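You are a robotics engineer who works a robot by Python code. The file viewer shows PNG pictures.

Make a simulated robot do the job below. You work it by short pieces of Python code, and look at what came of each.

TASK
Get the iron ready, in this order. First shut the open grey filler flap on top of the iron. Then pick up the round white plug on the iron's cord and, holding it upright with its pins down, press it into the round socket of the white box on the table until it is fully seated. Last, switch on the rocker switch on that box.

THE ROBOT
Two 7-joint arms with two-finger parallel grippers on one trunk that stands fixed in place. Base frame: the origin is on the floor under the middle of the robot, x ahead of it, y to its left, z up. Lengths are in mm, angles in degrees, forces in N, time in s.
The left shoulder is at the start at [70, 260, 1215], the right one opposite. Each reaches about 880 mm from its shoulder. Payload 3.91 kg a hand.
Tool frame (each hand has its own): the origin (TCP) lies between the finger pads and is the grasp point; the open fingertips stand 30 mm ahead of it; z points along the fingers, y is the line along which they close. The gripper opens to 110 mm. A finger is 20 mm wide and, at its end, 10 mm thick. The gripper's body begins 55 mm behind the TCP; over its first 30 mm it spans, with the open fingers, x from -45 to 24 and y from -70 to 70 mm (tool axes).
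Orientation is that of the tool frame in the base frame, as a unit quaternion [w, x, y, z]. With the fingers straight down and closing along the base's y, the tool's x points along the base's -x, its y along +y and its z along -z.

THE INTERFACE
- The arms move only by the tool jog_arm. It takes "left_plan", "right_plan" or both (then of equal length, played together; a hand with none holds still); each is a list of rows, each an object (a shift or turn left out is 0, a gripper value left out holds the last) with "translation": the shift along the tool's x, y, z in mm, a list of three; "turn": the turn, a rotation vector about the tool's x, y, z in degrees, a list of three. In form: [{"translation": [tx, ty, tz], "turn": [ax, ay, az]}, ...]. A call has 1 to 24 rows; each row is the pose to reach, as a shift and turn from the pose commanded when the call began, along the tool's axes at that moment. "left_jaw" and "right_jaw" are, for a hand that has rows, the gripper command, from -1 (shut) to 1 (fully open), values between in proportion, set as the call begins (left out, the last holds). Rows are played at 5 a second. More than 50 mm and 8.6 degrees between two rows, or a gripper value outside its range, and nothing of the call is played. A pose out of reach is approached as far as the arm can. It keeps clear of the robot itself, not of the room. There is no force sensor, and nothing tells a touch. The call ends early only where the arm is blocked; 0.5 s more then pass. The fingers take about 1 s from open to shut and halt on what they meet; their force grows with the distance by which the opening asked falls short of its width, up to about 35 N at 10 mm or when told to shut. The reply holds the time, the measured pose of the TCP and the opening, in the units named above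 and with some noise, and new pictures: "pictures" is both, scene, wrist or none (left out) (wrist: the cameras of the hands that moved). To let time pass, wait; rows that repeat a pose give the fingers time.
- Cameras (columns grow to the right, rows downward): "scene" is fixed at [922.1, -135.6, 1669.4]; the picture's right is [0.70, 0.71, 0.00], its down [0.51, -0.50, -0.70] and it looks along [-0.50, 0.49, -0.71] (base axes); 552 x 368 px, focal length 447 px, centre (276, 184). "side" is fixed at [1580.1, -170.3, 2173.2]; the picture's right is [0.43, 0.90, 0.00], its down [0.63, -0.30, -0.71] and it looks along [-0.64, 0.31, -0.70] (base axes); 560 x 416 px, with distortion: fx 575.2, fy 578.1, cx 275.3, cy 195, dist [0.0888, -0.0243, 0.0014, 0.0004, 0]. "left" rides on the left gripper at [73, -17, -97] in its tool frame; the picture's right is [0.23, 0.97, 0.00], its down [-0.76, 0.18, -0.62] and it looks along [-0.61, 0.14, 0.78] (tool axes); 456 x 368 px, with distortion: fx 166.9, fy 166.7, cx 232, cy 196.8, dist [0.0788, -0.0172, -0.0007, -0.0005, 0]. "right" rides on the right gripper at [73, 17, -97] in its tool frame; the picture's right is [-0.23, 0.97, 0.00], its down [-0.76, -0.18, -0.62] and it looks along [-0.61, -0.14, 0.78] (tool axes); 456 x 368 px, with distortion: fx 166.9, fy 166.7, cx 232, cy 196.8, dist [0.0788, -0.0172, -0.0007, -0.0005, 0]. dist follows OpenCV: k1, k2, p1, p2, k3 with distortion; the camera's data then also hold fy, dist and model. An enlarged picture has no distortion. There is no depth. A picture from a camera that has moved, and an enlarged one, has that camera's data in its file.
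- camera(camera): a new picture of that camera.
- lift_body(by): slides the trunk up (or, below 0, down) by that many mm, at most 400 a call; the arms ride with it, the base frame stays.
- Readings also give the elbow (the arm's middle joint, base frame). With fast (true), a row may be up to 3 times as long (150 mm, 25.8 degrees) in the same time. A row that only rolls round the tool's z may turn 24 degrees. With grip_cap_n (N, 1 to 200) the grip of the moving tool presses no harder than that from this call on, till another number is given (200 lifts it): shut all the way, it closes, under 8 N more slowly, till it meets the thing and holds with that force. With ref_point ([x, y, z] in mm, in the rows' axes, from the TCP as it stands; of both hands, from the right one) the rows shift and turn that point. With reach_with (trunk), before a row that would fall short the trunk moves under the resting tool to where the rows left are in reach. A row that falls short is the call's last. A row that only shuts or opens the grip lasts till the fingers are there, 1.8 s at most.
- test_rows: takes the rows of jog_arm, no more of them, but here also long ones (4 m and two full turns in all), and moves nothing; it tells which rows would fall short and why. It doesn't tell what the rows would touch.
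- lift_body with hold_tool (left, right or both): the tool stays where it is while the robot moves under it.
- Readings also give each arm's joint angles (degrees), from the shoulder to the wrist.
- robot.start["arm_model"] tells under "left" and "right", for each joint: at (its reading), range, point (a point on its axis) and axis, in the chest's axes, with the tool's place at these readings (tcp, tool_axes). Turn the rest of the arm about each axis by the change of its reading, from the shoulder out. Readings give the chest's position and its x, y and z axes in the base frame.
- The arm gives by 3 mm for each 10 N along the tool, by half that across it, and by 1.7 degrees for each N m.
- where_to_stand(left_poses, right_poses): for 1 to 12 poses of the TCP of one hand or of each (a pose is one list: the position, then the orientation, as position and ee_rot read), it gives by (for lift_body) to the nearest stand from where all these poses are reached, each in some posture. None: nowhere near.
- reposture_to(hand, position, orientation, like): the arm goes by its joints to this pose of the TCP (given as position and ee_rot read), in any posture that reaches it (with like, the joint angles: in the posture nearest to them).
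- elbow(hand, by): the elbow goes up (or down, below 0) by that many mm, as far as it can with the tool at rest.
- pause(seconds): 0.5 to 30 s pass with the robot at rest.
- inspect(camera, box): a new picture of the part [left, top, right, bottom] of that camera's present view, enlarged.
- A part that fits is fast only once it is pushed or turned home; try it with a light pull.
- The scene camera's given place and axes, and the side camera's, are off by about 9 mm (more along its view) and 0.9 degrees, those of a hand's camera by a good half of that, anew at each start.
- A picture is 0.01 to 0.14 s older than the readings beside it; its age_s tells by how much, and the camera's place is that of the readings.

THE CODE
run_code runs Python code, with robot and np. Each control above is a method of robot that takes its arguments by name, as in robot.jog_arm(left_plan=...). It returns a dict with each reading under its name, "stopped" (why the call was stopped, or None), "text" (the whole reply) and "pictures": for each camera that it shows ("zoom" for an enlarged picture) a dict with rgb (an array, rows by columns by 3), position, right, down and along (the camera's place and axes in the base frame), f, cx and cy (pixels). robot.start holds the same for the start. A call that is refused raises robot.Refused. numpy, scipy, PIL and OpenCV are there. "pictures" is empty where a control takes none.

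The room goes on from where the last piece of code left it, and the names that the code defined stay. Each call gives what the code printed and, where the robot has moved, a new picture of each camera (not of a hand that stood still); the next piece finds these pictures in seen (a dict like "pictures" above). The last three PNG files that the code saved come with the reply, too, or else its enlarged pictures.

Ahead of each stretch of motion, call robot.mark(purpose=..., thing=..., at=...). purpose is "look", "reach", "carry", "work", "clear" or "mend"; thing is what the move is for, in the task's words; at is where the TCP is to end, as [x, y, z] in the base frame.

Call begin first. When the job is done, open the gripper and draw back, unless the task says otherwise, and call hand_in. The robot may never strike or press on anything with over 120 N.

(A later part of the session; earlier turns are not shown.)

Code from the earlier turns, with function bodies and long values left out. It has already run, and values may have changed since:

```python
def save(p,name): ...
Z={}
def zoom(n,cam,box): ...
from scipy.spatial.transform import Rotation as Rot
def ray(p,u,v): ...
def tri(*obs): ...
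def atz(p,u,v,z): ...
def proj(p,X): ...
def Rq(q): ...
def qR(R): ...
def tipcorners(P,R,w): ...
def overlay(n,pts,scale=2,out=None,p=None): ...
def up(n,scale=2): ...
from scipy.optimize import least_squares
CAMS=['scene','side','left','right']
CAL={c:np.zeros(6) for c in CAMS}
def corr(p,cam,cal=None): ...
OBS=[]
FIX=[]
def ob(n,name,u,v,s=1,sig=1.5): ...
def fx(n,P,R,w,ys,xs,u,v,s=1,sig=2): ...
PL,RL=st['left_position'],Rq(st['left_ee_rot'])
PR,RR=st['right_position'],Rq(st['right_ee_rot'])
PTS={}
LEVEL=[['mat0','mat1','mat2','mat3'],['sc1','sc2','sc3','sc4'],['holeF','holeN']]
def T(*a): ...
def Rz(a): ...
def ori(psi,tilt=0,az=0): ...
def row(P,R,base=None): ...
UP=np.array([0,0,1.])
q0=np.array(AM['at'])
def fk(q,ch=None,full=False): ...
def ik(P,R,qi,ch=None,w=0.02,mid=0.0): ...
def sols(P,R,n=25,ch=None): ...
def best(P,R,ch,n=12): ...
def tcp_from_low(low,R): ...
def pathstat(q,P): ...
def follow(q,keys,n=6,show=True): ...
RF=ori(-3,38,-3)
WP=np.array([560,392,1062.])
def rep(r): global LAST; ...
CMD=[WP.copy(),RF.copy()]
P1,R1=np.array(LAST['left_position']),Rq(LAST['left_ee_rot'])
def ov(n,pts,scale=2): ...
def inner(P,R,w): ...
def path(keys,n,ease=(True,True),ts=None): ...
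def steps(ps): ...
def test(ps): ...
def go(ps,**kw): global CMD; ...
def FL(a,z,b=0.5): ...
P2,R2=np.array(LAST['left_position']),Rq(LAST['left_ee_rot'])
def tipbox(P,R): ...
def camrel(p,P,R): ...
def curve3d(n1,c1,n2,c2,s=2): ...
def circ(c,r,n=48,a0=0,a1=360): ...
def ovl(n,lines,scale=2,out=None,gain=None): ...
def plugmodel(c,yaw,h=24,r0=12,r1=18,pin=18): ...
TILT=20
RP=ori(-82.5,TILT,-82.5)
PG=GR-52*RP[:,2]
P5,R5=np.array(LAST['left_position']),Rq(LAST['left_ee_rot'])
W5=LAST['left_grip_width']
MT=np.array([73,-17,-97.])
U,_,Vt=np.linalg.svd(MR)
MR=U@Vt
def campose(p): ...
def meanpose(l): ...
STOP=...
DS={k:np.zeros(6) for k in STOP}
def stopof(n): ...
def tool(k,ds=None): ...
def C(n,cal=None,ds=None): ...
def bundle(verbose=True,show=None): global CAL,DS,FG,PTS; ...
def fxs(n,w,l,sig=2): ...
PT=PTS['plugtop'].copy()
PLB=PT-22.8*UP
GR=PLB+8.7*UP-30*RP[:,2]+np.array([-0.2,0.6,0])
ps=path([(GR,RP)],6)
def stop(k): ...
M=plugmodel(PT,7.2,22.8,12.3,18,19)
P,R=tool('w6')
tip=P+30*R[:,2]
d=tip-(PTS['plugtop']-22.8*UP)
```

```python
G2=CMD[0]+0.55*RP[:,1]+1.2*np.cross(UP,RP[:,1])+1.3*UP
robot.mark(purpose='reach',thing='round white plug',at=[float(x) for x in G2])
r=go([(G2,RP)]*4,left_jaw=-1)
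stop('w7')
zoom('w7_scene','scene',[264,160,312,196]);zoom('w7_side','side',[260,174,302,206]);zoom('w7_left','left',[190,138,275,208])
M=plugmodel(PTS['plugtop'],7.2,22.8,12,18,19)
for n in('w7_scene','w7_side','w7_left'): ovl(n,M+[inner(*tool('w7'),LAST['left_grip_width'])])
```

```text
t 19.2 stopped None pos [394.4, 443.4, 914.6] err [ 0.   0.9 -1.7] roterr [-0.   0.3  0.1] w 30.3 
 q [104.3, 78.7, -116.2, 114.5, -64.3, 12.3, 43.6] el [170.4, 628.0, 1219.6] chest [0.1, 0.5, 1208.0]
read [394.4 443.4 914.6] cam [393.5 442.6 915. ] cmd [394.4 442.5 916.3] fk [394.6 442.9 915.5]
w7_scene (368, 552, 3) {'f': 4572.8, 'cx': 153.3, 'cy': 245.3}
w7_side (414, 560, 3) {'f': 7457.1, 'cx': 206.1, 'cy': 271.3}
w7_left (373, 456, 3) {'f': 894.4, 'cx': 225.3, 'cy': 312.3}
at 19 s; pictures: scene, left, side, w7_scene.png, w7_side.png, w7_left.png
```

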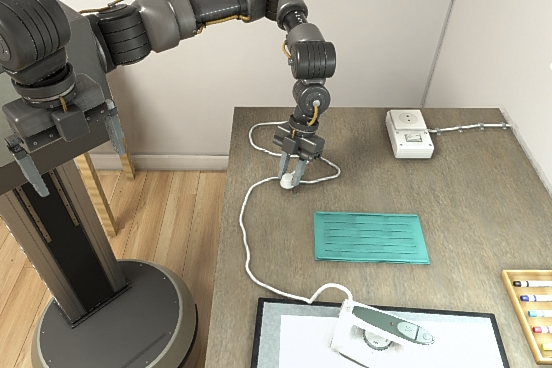

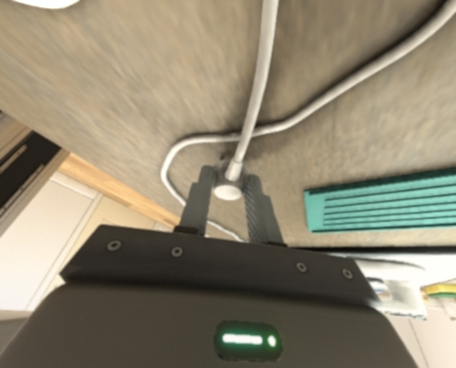

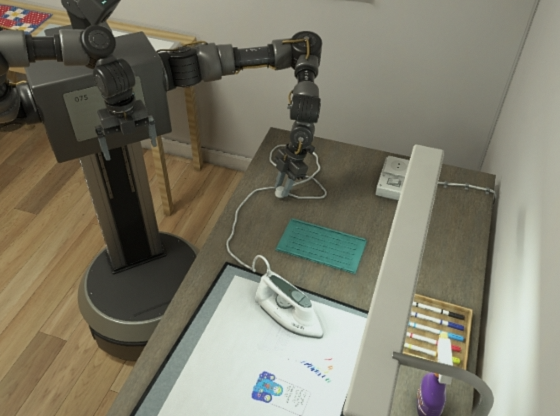

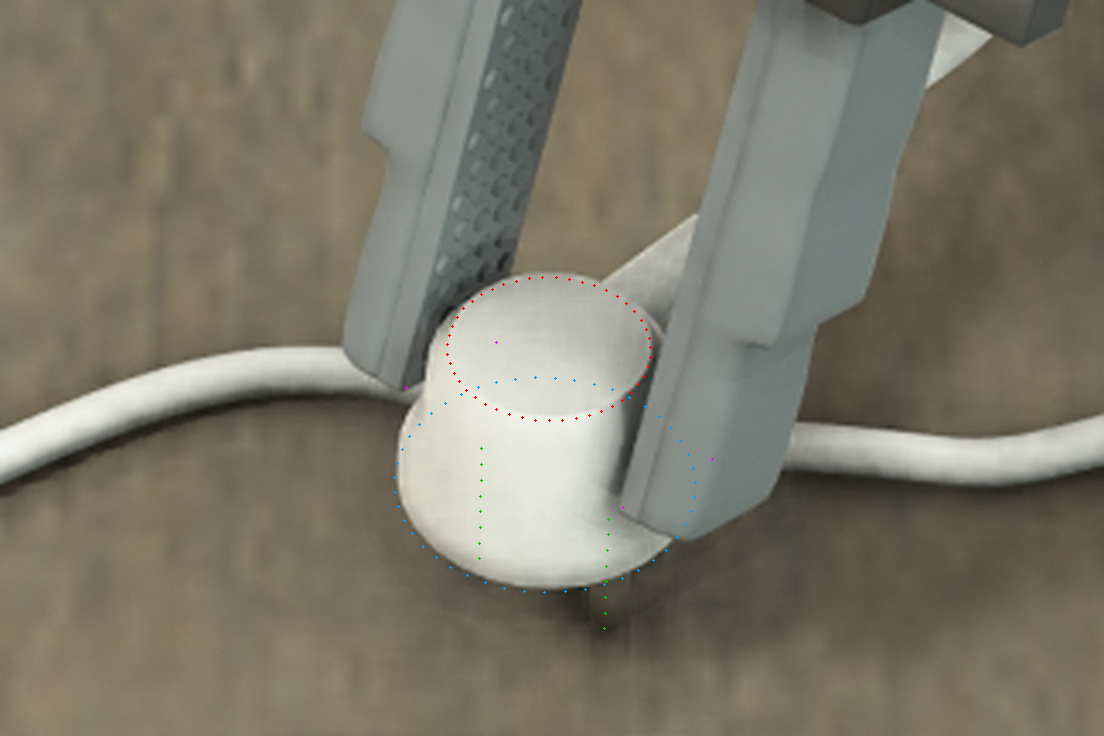

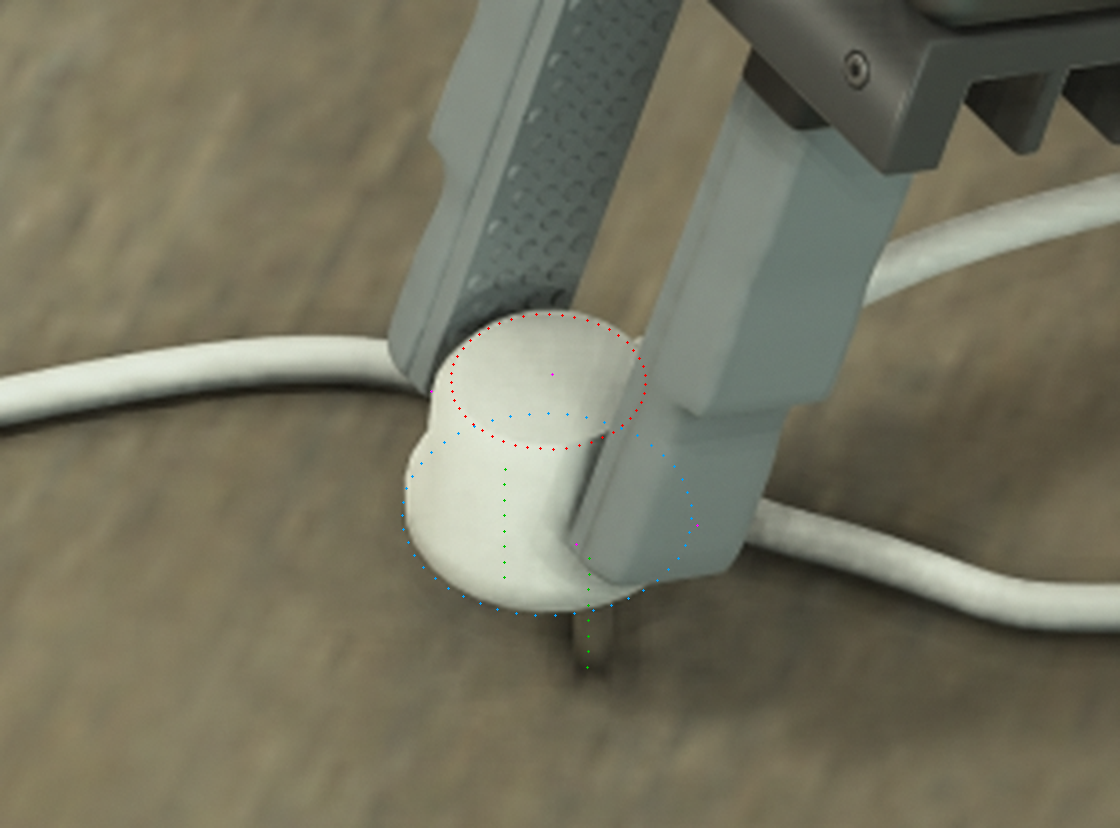

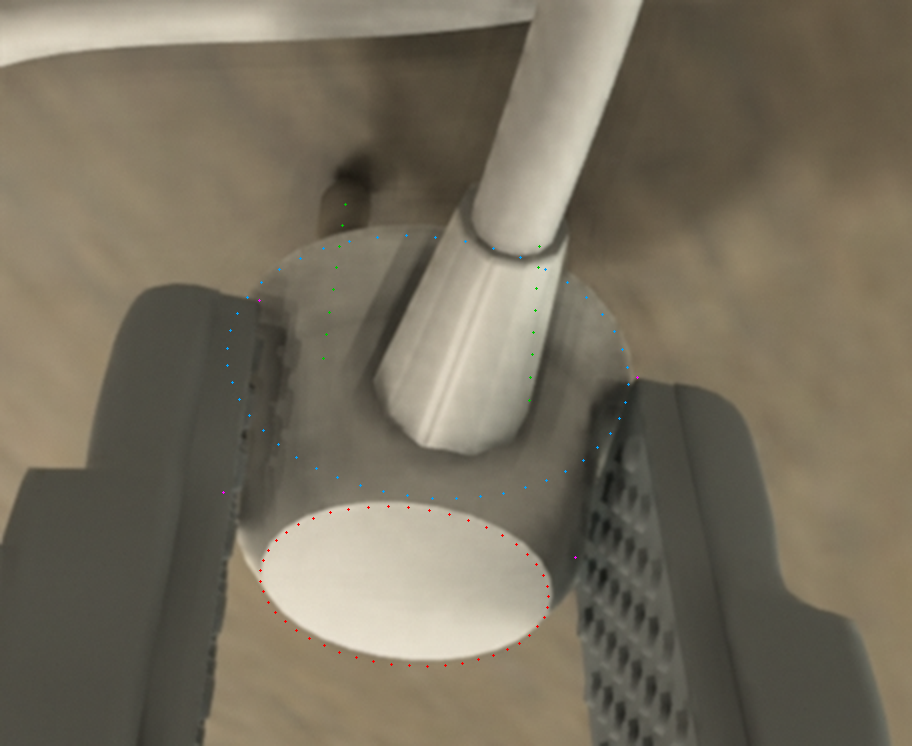

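```python
def topcentre(n,pts,s=2,r0=12.0):
    return None
P,R=tool('w7')
o,d=ray(C('w7_left'),406/2,581/2)
top7=T(('w7_left',406/2,581/2),('w7_scene',550/2,345/2),('w7_side',548/2,377/2));print(top7)
PIN=R.T@(top7[0]-22.8*UP-P);print('underside centre in tool',PIN)
def hold(X,psi):
    R=ori(psi,TILT,psi);return (np.array(X,float)-R@PIN,R)
SOCK=(PTS['holeF']+PTS['holeN'])/2;PSI=np.degrees(np.arctan2(*(PTS['sc3']-PTS['sc1']+PTS['sc4']-PTS['sc2'])[1::-1]))
print(SOCK,PSI,np.degrees(np.arctan2(*(PTS['holeF']-PTS['holeN'])[1::-1]))-90,np.degrees(np.arctan2(*(PTS['sc1']-PTS['sc2']+PTS['sc3']-PTS['sc4'])[1::-1]))-90)
ps=path([hold([396,436,915],-81),hold([402,490,965],-62),hold([424,630,988],-12),hold([456,775,978],33),hold(SOCK+41*UP,45.3)],23)
test(ps+[hold(SOCK-4*UP,45.3)])
follow(np.array(LAST['left_joint angles']),ps[1::3],n=3);
```

```text
(array([394.9, 431. , 900.9]), array([0.4, 0.1, 0.4]))
underside centre in tool [ 1.3 -0.5 38.6]
[473.5 826.1 907.9] 44.83647001769709 45.4556632680067 44.874400281426006
steps (np.float64(44.999999999999886), np.float64(6.370856094051994)) | every row is in reach
[394.6 449.4 955.7] [ 108   80 -113  115  -70   15   46] 0.0 el [ 159.   628.4 1232.7]
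[ 397.   504.1 1002.8] [ 115   86 -108  112  -79   15   57] 0.0 el [ 121.1  635.9 1229.8]
[ 401.4  554.2 1016.3] [ 116   89 -105  106  -82   12   67] 0.0 el [ 101.5  638.3 1223.3]
[ 407.9  604.  1023.6] [ 86  91 -73 100 -83   7  78] 0.3 el [  93.4  639.  1222.8]
[ 416.6  657.  1024.4] [ 81  90 -68  92 -83   1  89] 0.5 el [  97.8  638.7 1222.6]
[ 429.4  712.4 1021.2] [ 91  87 -78  80 -83  -5  98] 0.0 el [ 119.3  636.3 1222.9]
[ 447.8  775.3 1013. ] [ 93  80 -82  60 -81 -10 103] 0.0 el [ 164.   627.4 1225.6]
[464.8 817.8 985.6] [ 92  71 -87  38 -74  -8 100] 0.0 el [ 217.4  609.2 1223.1]
at 19 s; pictures: scene, side
```

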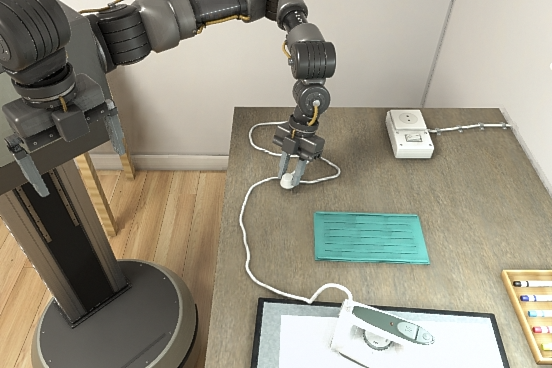

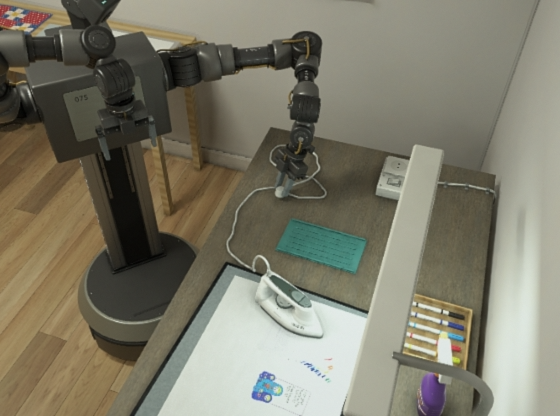

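```python
ps=path([hold([397,434,905],-81),hold([425,480,934],-62),hold([472,610,948],-12),hold([478,760,954],32),hold(SOCK+40*UP,45.0)],23)
test(ps+[hold(SOCK-4*UP,45.0)])
follow(np.array(LAST['left_joint angles']),ps[1::3],n=3);
```

```text
steps (np.float64(44.0), np.float64(6.2595925725881125)) | every row is in reach
[397.5 450.  948.9] [ 107   80 -113  115  -68   14   48] 0.0 el [ 159.9  628.3 1231. ]
[422.6 497.4 972.1] [ 110   83 -111  108  -71   13   58] 0.0 el [ 145.   631.7 1231.5]
[441.6 541.4 979. ] [ 110   84 -109  103  -71    9   70] 0.0 el [ 137.8  633.1 1230. ]
[456.2 587.1 983. ] [ 110   84 -109   97  -71    5   82] 0.0 el [ 136.4  633.4 1229.8]
[462.7 638.5 986.4] [ 110   84 -108   90  -72    1   93] 0.0 el [ 137.4  633.2 1230.3]
[466.4 695.4 989.6] [ 109   82 -108   80  -72   -2  103] 0.0 el [ 148.2  630.9 1233.5]
[467.4 765.5 990.3] [ 108   77 -109   62  -71   -2  109] 0.0 el [ 176.6  623.2 1239.4]
[464.7 817.9 984.6] [ 104   71 -111   43  -68    3  108] 0.0 el [ 214.5  609.6 1240. ]
at 19 s; pictures: scene, side
```

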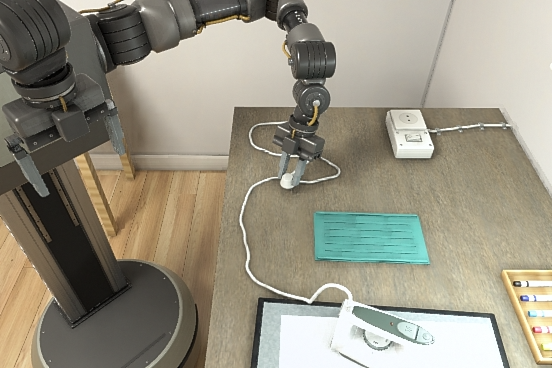

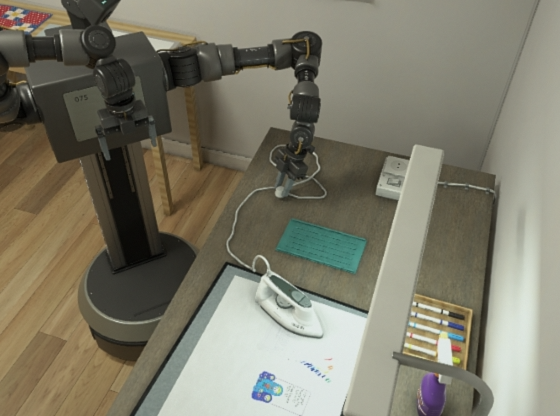

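```python
zoom('sock_scene','scene',[385,106,436,140]);zoom('sock_side','side',[378,154,418,184])
robot.mark(purpose='carry',thing='round white plug',at=[float(x) for x in hold(SOCK+20*UP,45)[0]])
r=go(ps)
stop('w8')
zoom('w8_scene','scene',[380,88,446,138]);zoom('w8_side','side',[372,138,426,182]);zoom('w8_left','left',[180,115,290,205])
P,R=tool('w8');Rrel=RP.T
def plug_in_hand(P,R,pin=None):
    pin=PIN if pin is None else pin
    Rw=R@RP.T;c=P+R@pin
    return [[c+Rw@(x-np.zeros(3)) for x in L] for L in plugmodel(22.8*UP,7.3,22.8,12,18,19)]
M=plug_in_hand(P,R)
for n in('w8_scene','w8_side','w8_left'): ovl(n,M+[inner(P,R,30.3),circ(PTS['holeF'],2.5,10)+circ(PTS['holeN'],2.5,10)])
```

```text
sock_scene (368, 552, 3) {'f': 4841.8, 'cx': -1179.8, 'cy': 844.2}
sock_side (414, 560, 3) {'f': 8003.2, 'cx': -1419.5, 'cy': 566.2}
t 24.2 stopped None pos [464.7, 819.3, 984.4] err [-0.   1.4 -0.2] roterr [-0.1 -0.1 -0.1] w 30.3 
 q [104.6, 71.8, -110.7, 43.2, -69.3, 2.4, 107.2] el [213.0, 610.2, 1238.8] chest [1.9, 0.7, 1211.8]
read [464.7 819.3 984.4] cam [464.2 818.4 985.4] cmd [464.7 817.9 984.6] fk [465.7 819.6 986. ]
w8_scene (368, 552, 3) {'f': 3292.4, 'cx': -732.3, 'cy': 706.6}
w8_side (414, 560, 3) {'f': 5453.2, 'cx': -887.2, 'cy': 535.8}
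w8_left (373, 456, 3) {'f': 697.7, 'cx': 215.6, 'cy': 337.1}
at 24 s; pictures: scene, left, side, w8_scene.png, w8_side.png, w8_left.png
```

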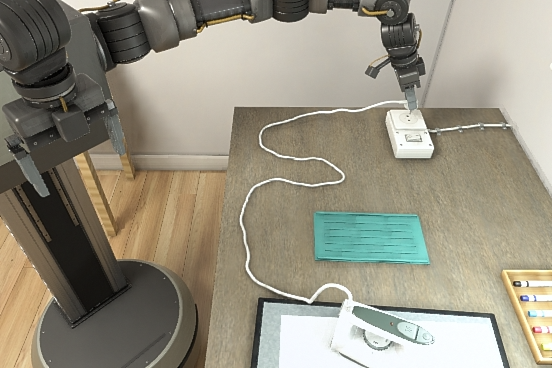

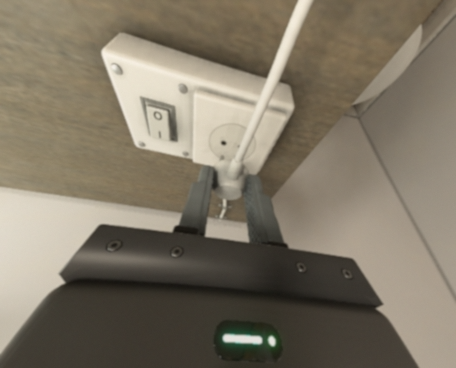

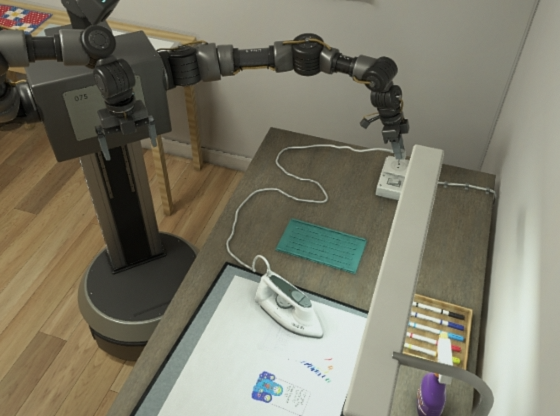

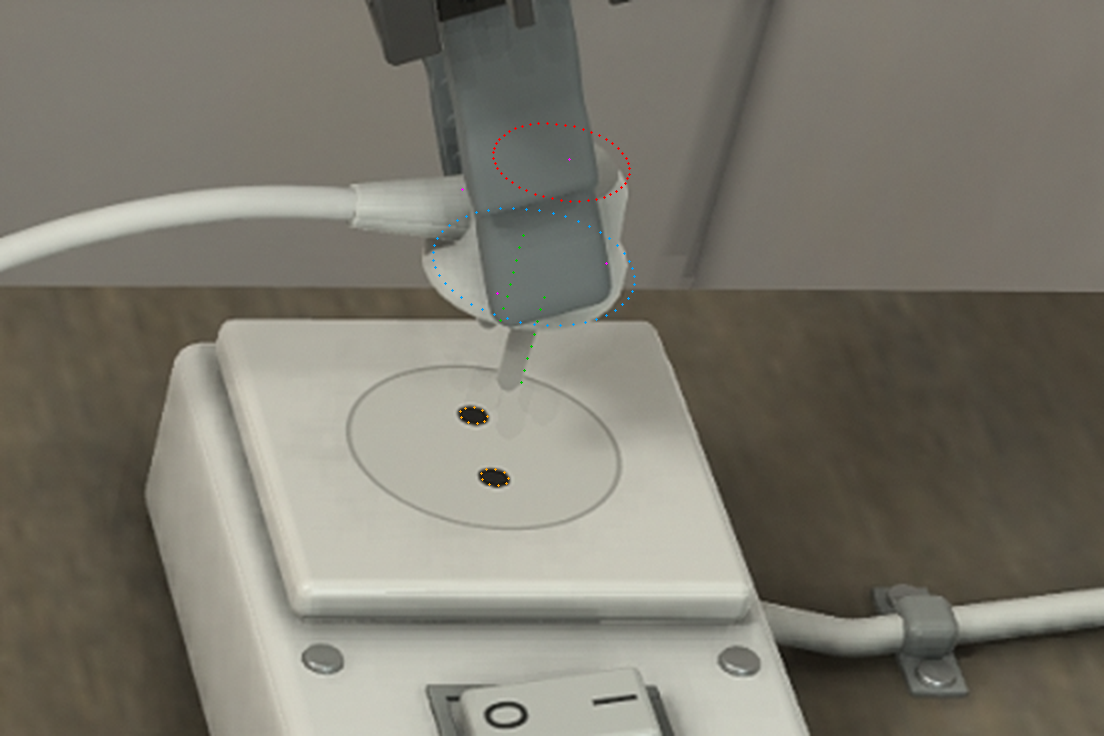

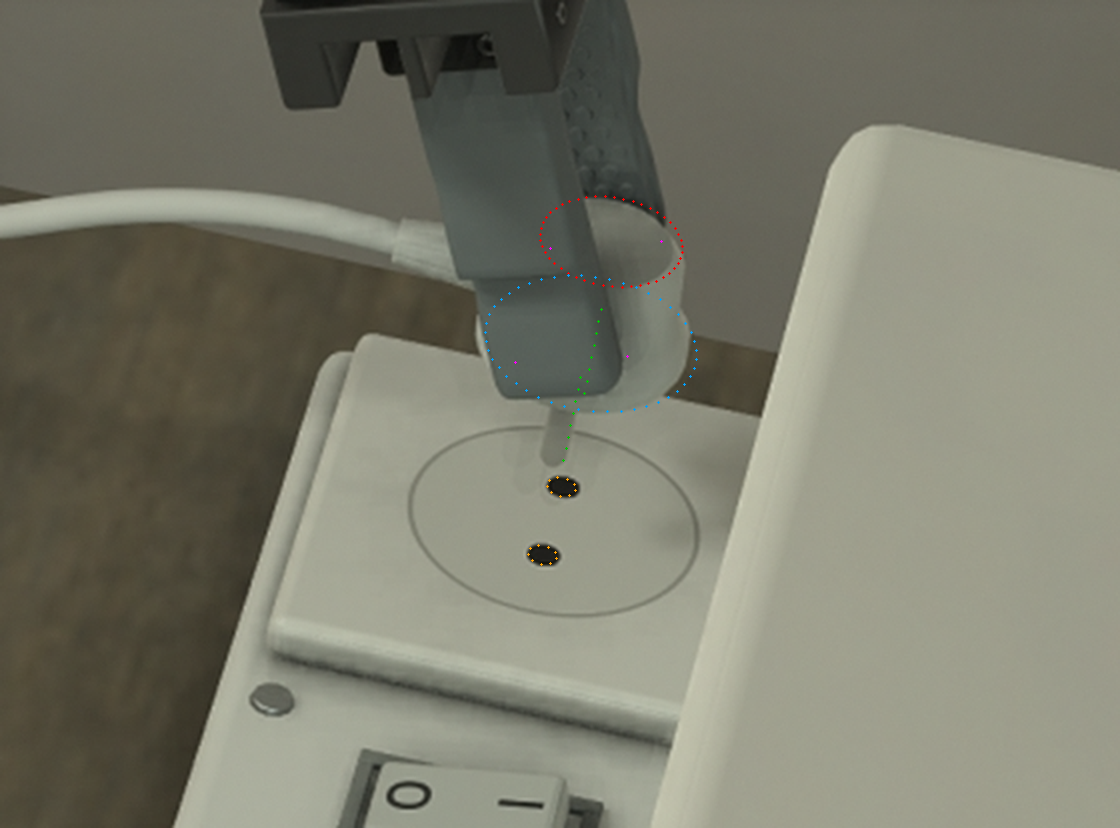

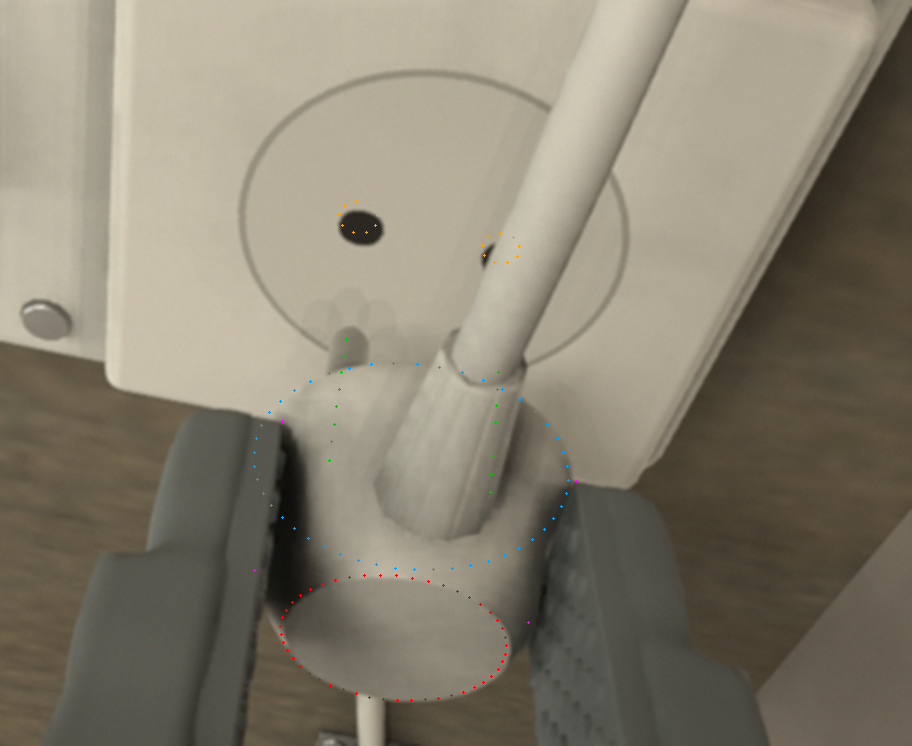

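```python
zoom('w8_scene2','scene',[398,102,428,122]);zoom('w8_side2','side',[389,153,411,170]);zoom('w8_left2','left',[205,128,260,173])
for n in('w8_scene2','w8_side2','w8_left2'): up(n)
```

```text
w8_scene2 (368, 552, 3) {'f': 7157.5, 'cx': -1916.0, 'cy': 1336.0}
w8_side2 (414, 560, 3) {'f': 8742.0, 'cx': -1606.9, 'cy': 712.0}
w8_left2 (373, 456, 3) {'f': 1389.3, 'cx': 223.9, 'cy': 567.9}
at 24 s; pictures: w8_scene2.png, w8_side2.png, w8_left2.png
```

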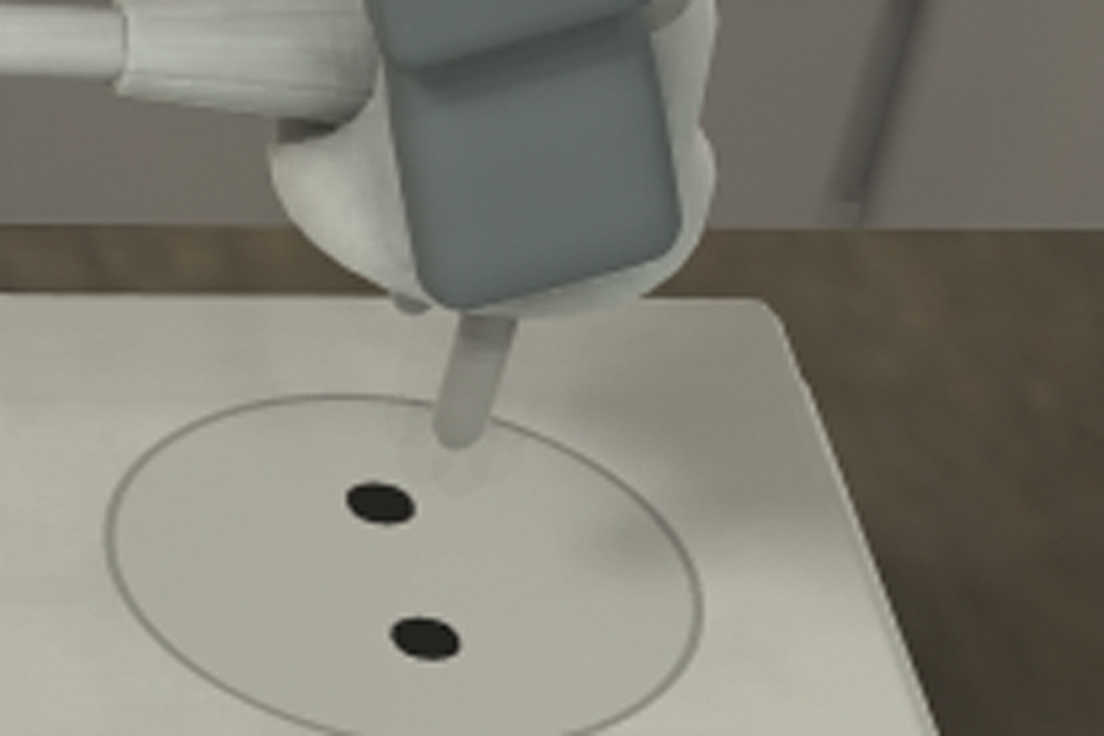

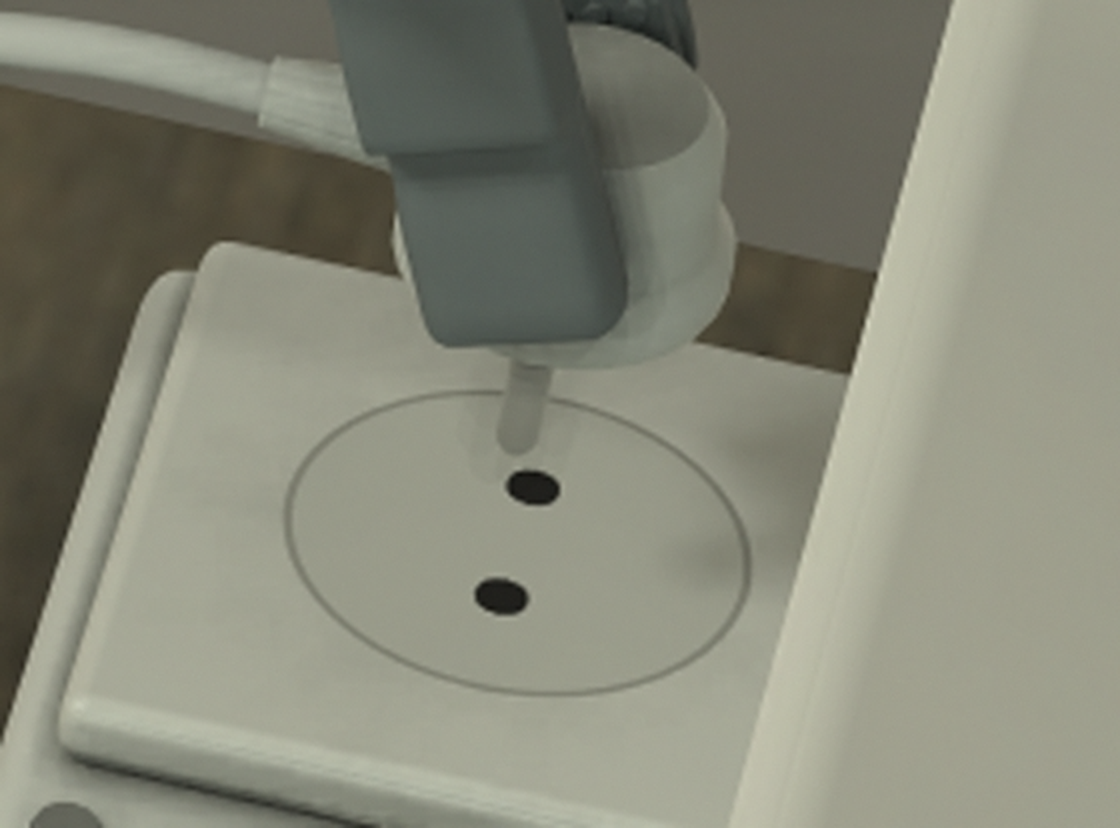

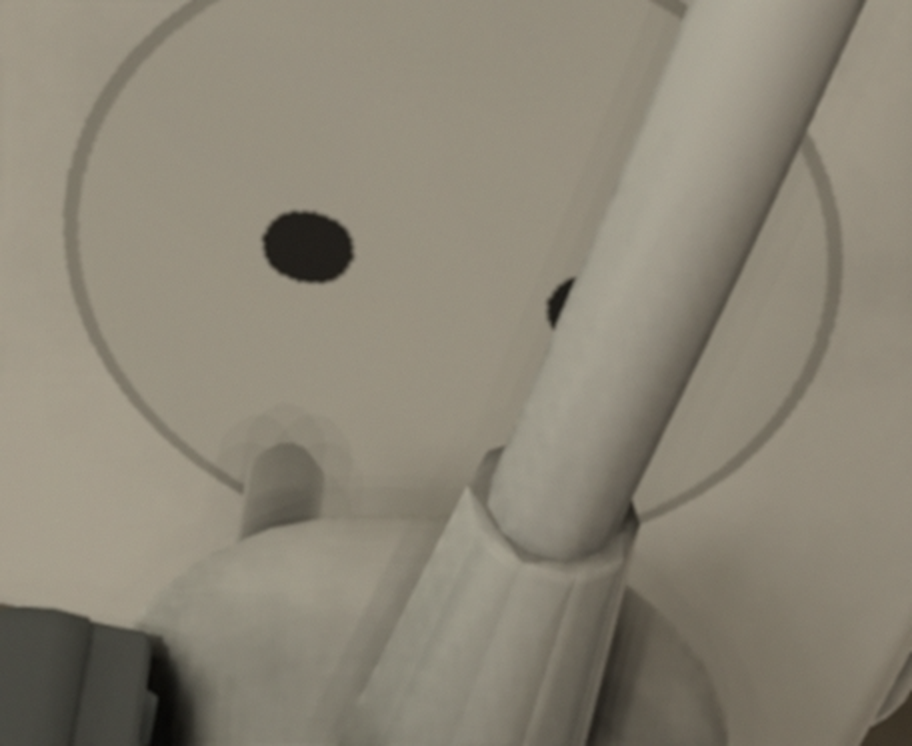

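```python
zoom('w8_left3','left',[95,50,235,165]);up('w8_left3');up('sock_scene');zoom('w8_scene3','scene',[392,122,438,153]);up('w8_scene3')
```

```text
w8_left3 (373, 456, 3) {'f': 566.6, 'cx': 445.2, 'cy': 475.7}
w8_scene3 (368, 552, 3) {'f': 5310.4, 'cx': -1374.1, 'cy': 736.0}
at 24 s; pictures: w8_left3.png, sock_scene.png, w8_scene3.png
```

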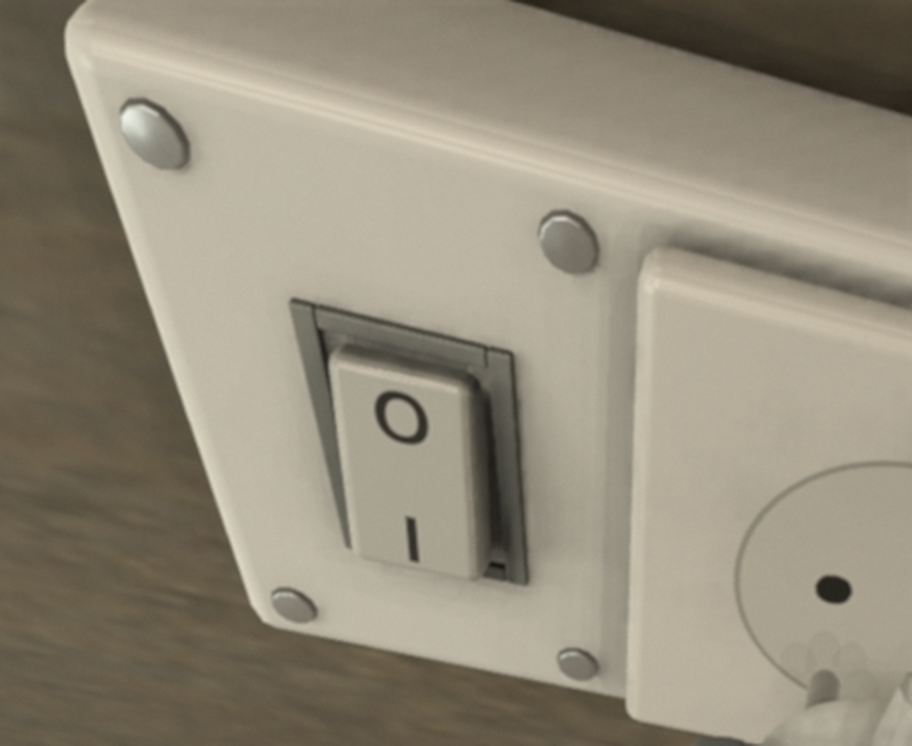

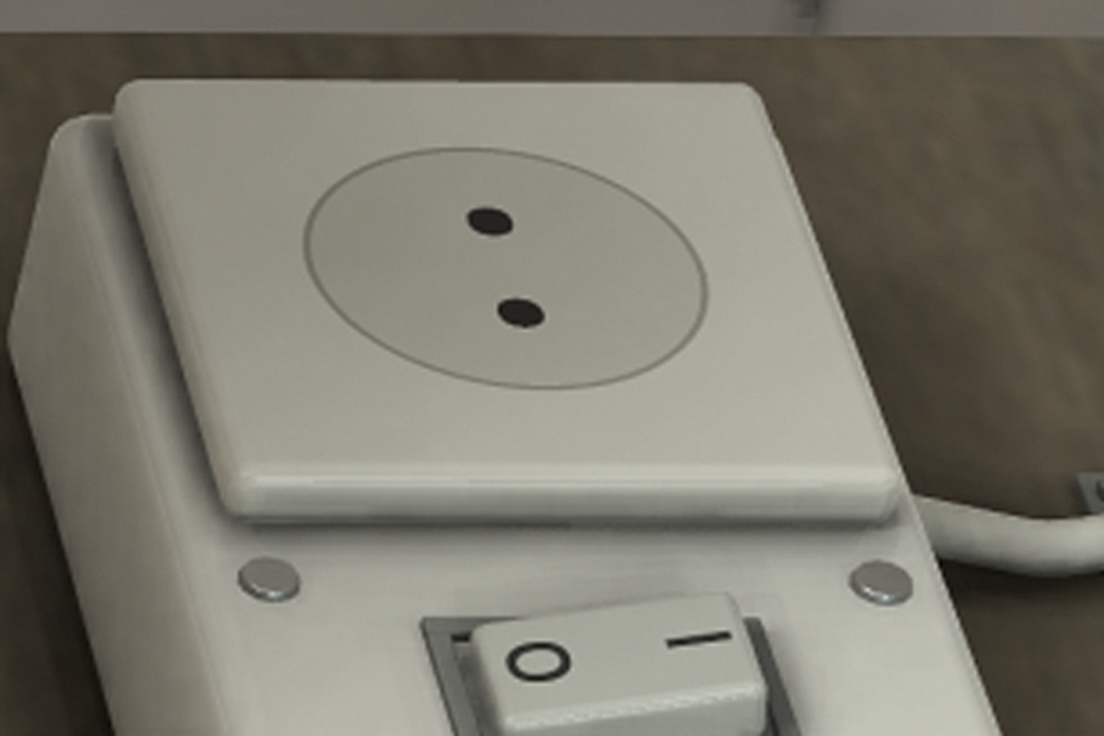

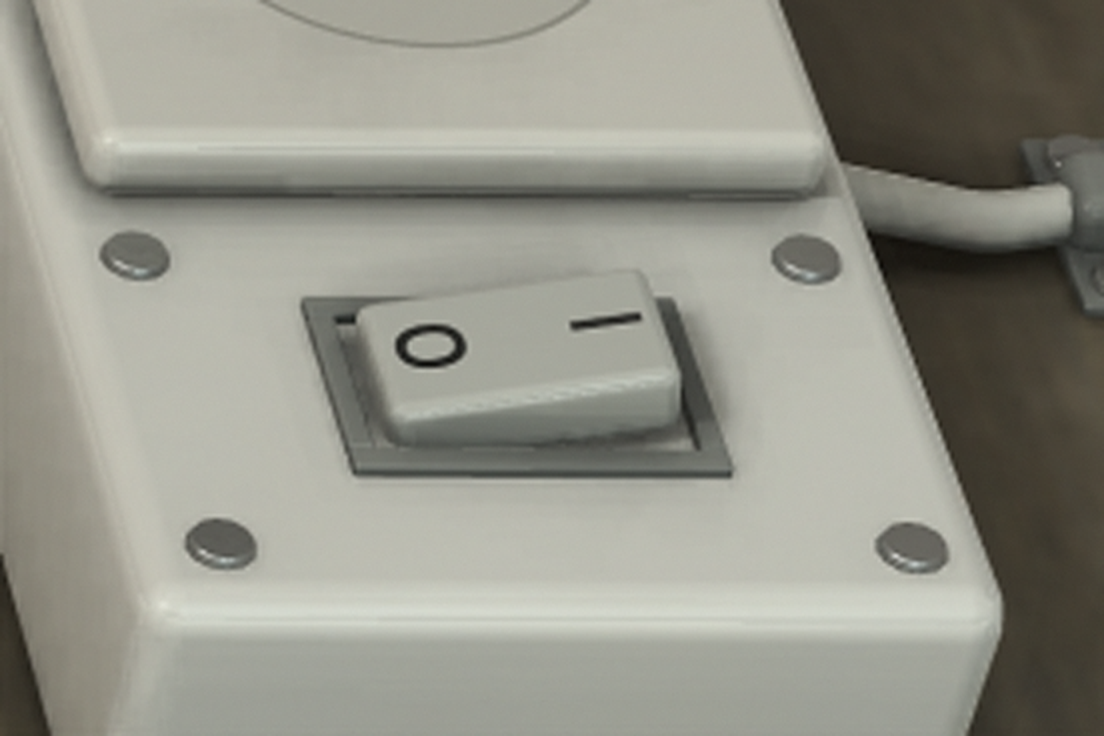

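```python
for n,l in {'w8_scene2':[('holeF',381,503),('holeN',425.5,638),('pinN8',461,422)],'w8_side2':[('holeF',533.5,487.5),('holeN',501.5,596),('pinN8',518,435)],
 'w8_left2':[('holeN',308,246.5),('pinN8',285,481)],'w8_left3':[('sc2',154,135),('sc1',568,243),('sc4',293,606),('sc3',577,664),('O',401.5,417.5),('I',412,539.5)],
 'w8_scene3':[('sc1',135,255),('sc3',806,258),('sc2',221,543),('sc4',912,546),('O',430,345),('I',606,321)]}.items():
    for name,u,v in l: ob(n,name,u,v,2,1.0 if name[:3] in('hol','pin') else 1.5)
ob('w8_left2','holeF',592,311,2,2.5)
fxs('w8_left',30.3,[(-1,1,283,423),(1,1,577,483)],2.5)
bundle(show=['pinN8','holeF','holeN','I','O','sc1','sc2','sc3','sc4'])
np.set_printoptions(precision=2)
PSI=np.degrees(np.arctan2(*(PTS['sc3']-PTS['sc1']+PTS['sc4']-PTS['sc2'])[1::-1]));print(PSI,np.degrees(np.arctan2(*(PTS['holeF']-PTS['holeN'])[1::-1]))-90,np.linalg.norm(PTS['holeF']-PTS['holeN']))
E1=Rz(PSI)@[1,0,0];E2=Rz(PSI)@[0,1,0];BX=np.array([E1,E2,UP])
print('near pin centre - near hole (out, along holes, up)',BX@(PTS['pinN8']-PTS['holeN']))
pf=atz(C('w8_scene2'),414/2,288/2,PTS['pinN8'][2]);print('far pin - far hole',BX@(pf-PTS['holeF']))
P,R=tool('w8');tp=T(('w8_left',395/2,638/2),('w8_side',604/2,243/2));print('top',tp,'top - socket',BX@(tp[0]-(PTS['holeF']+PTS['holeN'])/2))
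print('pin in tool',R.T@(PTS['pinN8']-P),'top in tool',R.T@(tp[0]-P),'true-cmd',P-CMD[0])
P7,R7=tool('w7');print('top in tool at grasp',R7.T@(top7[0]-P7))
```

```text
rms 0.33855669331450083 max 1.878850952610936 fg [ 9.7 29.9  0.9]
scene [-1.53  1.07 10.37 -0.28  0.4   0.1 ]
side [ 4.38 -0.5  -0.14  0.25  0.37  0.25]
left [ 0.87 -4.23 -8.26 -0.07  0.4   0.25]
right [ 2.16  0.32 -1.09  0.04  0.21 -0.09]
s [ 0.39 -0.02 -0.25  0.09 -0.03 -0.  ] [ 378.9  445.  1143.2]
w1 [-0.36 -0.1   0.07 -0.01  0.03 -0.03] [ 559.8  391.7 1061.8]
w2 [ 0.39 -0.64 -0.29  0.    0.   -0.01] [ 782.9  249.7 1011.3]
w5 [-0.3   0.09  0.98 -0.02  0.01  0.02] [391.  458.2 967.6]
r [-0.31 -0.23  0.31  0.02  0.    0.02] [ 385.5    1.1 1236. ]
w6 [ 0.29  0.59  0.07  0.01 -0.01  0.01] [393.9 439.5 914.4]
w7 [-0. -0.  0. -0. -0.  0.] [394.  443.  914.8]
w8 [-0.12 -0.26 -0.79 -0.   -0.01  0.03] [464.4 818.6 984.1]
I [532.1 779.5 908.9] +- [0.9 1.  1.2]
O [518.8 766.2 905.3] +- [0.8 0.9 1.2]
holeF [466.8 833.4 908.3] +- [0.9 1.1 1.2]
holeN [480.2 819.9 908.3] +- [0.8 1.  1.2]
pinN8 [478.6 819.1 930.7] +- [0.8 1.  1.2]
sc1 [483.3 763.  899.5] +- [0.8 0.9 1.2]
sc2 [518.6 727.7 899.5] +- [0.8 0.9 1.1]
sc3 [537.1 816.6 899.5] +- [0.9 1.1 1.2]
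sc4 [572.4 781.3 899.5] +- [0.9 1.  1.2]
44.926130760847116 44.860883805111115 18.974213293176497
near pin centre - near hole (out, along holes, up) [-1.67  0.54 22.38]
far pin - far hole [-1.89  0.44 22.39]
top (array([472.47, 826.25, 970.63]), array([0.41, 0.41])) top - socket [-1.01  0.41 62.35]
pin in tool [ 8.44 -9.61 53.83] top in tool [-5.86 -0.27 16.5 ] true-cmd [-0.36  0.71 -0.52]
top in tool at grasp [-6.53 -0.55 17.17]
at 24 s; pictures: none, as the robot has not moved
```

```python
p=C('w8_scene2');a=proj(p,PTS['pinN8'])*2;b=proj(p,PTS['pinN8']+12*UP)*2;print('vertical slope',(b-a)[0]/(b-a)[1],'seen',(488-461)/(318-422))
PC=(PTS['pinN8']+pf)/2    # midpoint of the pins' ball ends
def shifted(d,rv=(0,0,0),about=None):
    Q=Rot.from_rotvec(np.radians(rv)).as_matrix();c=about-(tool(CUR)[0]-CMD[0])
    return (c+Q@(CMD[0]-c)+d,Q@CMD[1])
CUR='w8'
tgt=shifted(1.78*E1-0.5*E2-17*UP,-1.0*E2-0.3*UP,PC)
print(tgt[0],np.degrees(np.arccos(-tgt[1][2,2])))
ps=path([tgt],5)
robot.mark(purpose='carry',thing='round white plug',at=[float(x) for x in tgt[0]])
r=go(ps);stop('w9');CUR='w9'
zoom('w9_scene2','scene',[396,104,426,124]);zoom('w9_side2','side',[389,153,411,170]);zoom('w9_left2','left',[205,135,260,180])
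for n in('w9_scene2','w9_side2','w9_left2'): up(n)
```

```text
vertical slope -0.2689624591617621 seen -0.25961538461538464
[465.63 818.17 967.45] 20.999998015114244
t 25.5 stopped None pos [466.9, 819.0, 965.9] err [ 1.27  0.83 -1.55] roterr [-0.06  0.28  0.17] w 30.3 
 q [101.2, 72.6, -109.9, 45.3, -66.0, 2.2, 109.1] el [210.9, 612.6, 1229.8] chest [1.7, 0.8, 1211.8]
read [466.9 819.  965.9] cam [465.57 818.29 966.99] cmd [465.63 818.17 967.45] fk [466.88 819.58 967.11]
w9_scene2 (368, 552, 3) {'f': 7157.5, 'cx': -1884.0, 'cy': 1304.0}
w9_side2 (414, 560, 3) {'f': 8742.0, 'cx': -1606.9, 'cy': 712.0}
w9_left2 (373, 456, 3) {'f': 1387.3, 'cx': 223.6, 'cy': 510.4}
at 26 s; pictures: scene, left, side, w9_scene2.png, w9_side2.png, w9_left2.png
```

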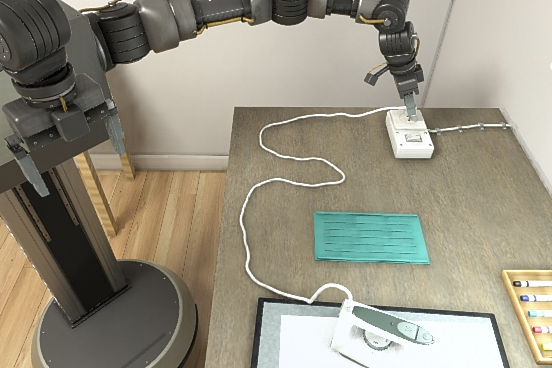

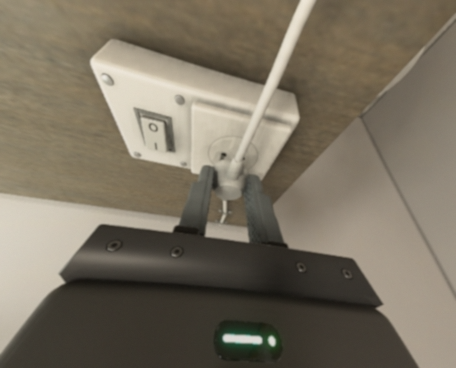

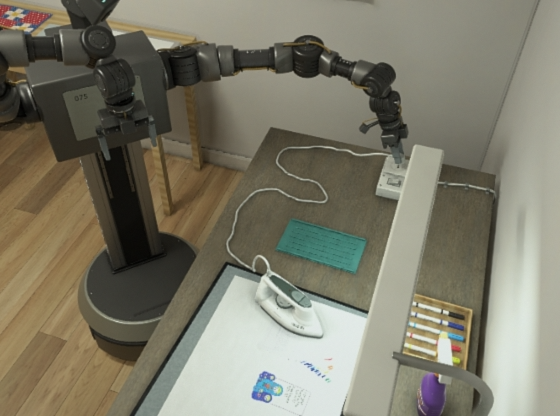

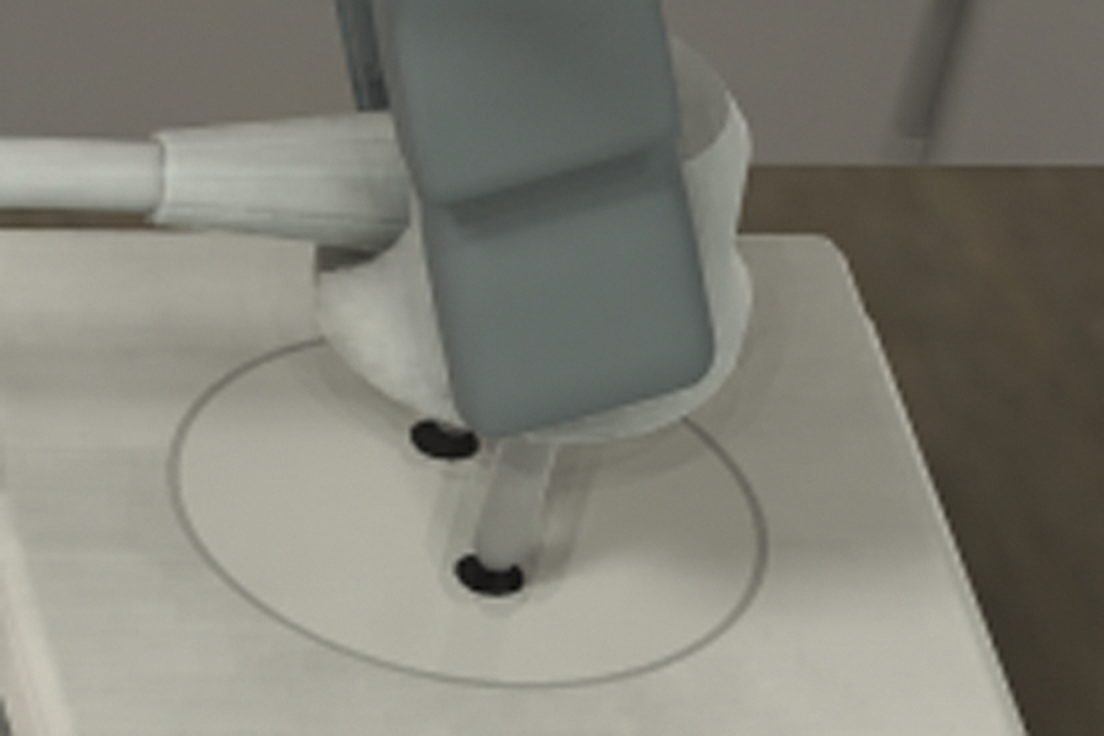

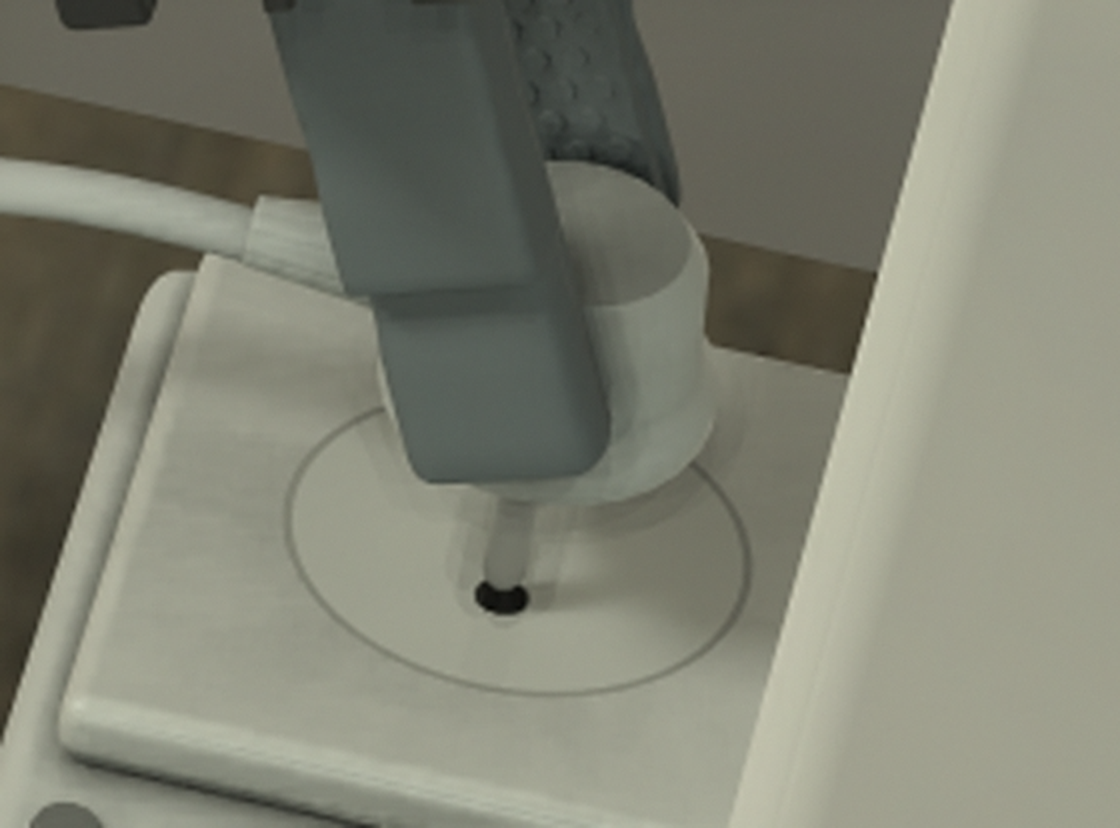

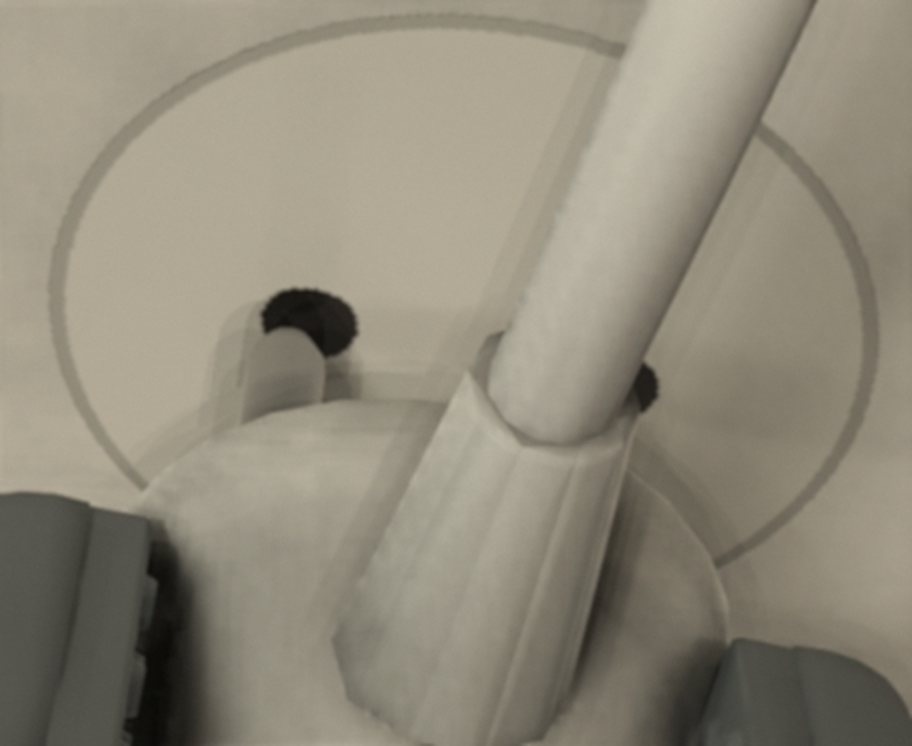

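```python
def fixstop(k,n,name,u,v):
    # shift this stop sideways so that the known point falls on its pixel
    o,d=ray(C(n),u/2,v/2);X=PTS[name];e=(X-o)-((X-o)@d)*d;DS[k]=DS.get(k,np.zeros(6))+np.concatenate([e,[0,0,0]]);print('stop shift',e)
fixstop('w9','w9_left2','holeN',309.5,322)
pn=T(('w9_scene2',503/2,543/2),('w9_side2',504/2,569/2),('w9_left2',286/2,365/2));print(pn)
hn_=T(('w9_scene2',490/2,574/2),('w9_side2',501.5/2,596/2),('w9_left2',309.5/2,322/2));print(hn_)
dn=BX@(pn[0]-hn_[0]);print('near',dn)
df=BX@(atz(C('w9_scene2'),459/2,406/2,pn[0][2])-atz(C('w9_scene2'),445/2,439/2,hn_[0][2]));print('far',df)
```

```text
stop shift [-0.04 -0.8  -0.64]
(array([480.75, 819.1 , 912.59]), array([0.26, 0.34, 0.2 ]))
(array([480.18, 819.97, 908.28]), array([0.02, 0.03, 0.02]))
near [-0.21 -1.03  4.31]
far [ 0.07 -1.04  4.31]
at 26 s; pictures: none, as the robot has not moved
```

```python
B0=(CMD[0]+0.1*E1+0.9*E2,CMD[1].copy())
ps=[(B0[0]-d*UP,B0[1]) for d in (0.3,1.2,2.6,4.5,7,10,13,16,19,21.5,23.5,24.5)]
robot.mark(purpose='work',thing='round white plug',at=[float(x) for x in ps[-1][0]])
r=go(ps);stop('w10');CUR='w10'
zoom('w10_scene2','scene',[392,106,425,128]);zoom('w10_side2','side',[387,153,411,171]);zoom('w10_left2','left',[195,140,275,205])
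for n in('w10_scene2','w10_side2','w10_left2'): up(n)
```

```text
t 28.0 stopped None pos [464.9, 817.7, 952.0] err [-0.17 -1.18  9.05] roterr [ 0.4  -0.29  0.3 ] w 30.1 
 q [97.9, 73.3, -108.9, 46.9, -62.9, 2.0, 110.9] el [208.1, 614.6, 1222.2] chest [-1.4, -3.2, 1212.3]
read [464.9 817.7 952. ] cam [464.69 817.86 952.15] cmd [465.07 818.88 942.95] fk [464.27 816.03 950.84]
w10_scene2 (368, 552, 3) {'f': 7157.5, 'cx': -1844.0, 'cy': 1256.0}
w10_side2 (414, 560, 3) {'f': 8742.0, 'cx': -1591.6, 'cy': 704.4}
w10_left2 (373, 456, 3) {'f': 955.8, 'cx': 211.0, 'cy': 323.8}
at 28 s; pictures: scene, left, side, w10_scene2.png, w10_side2.png, w10_left2.png
```

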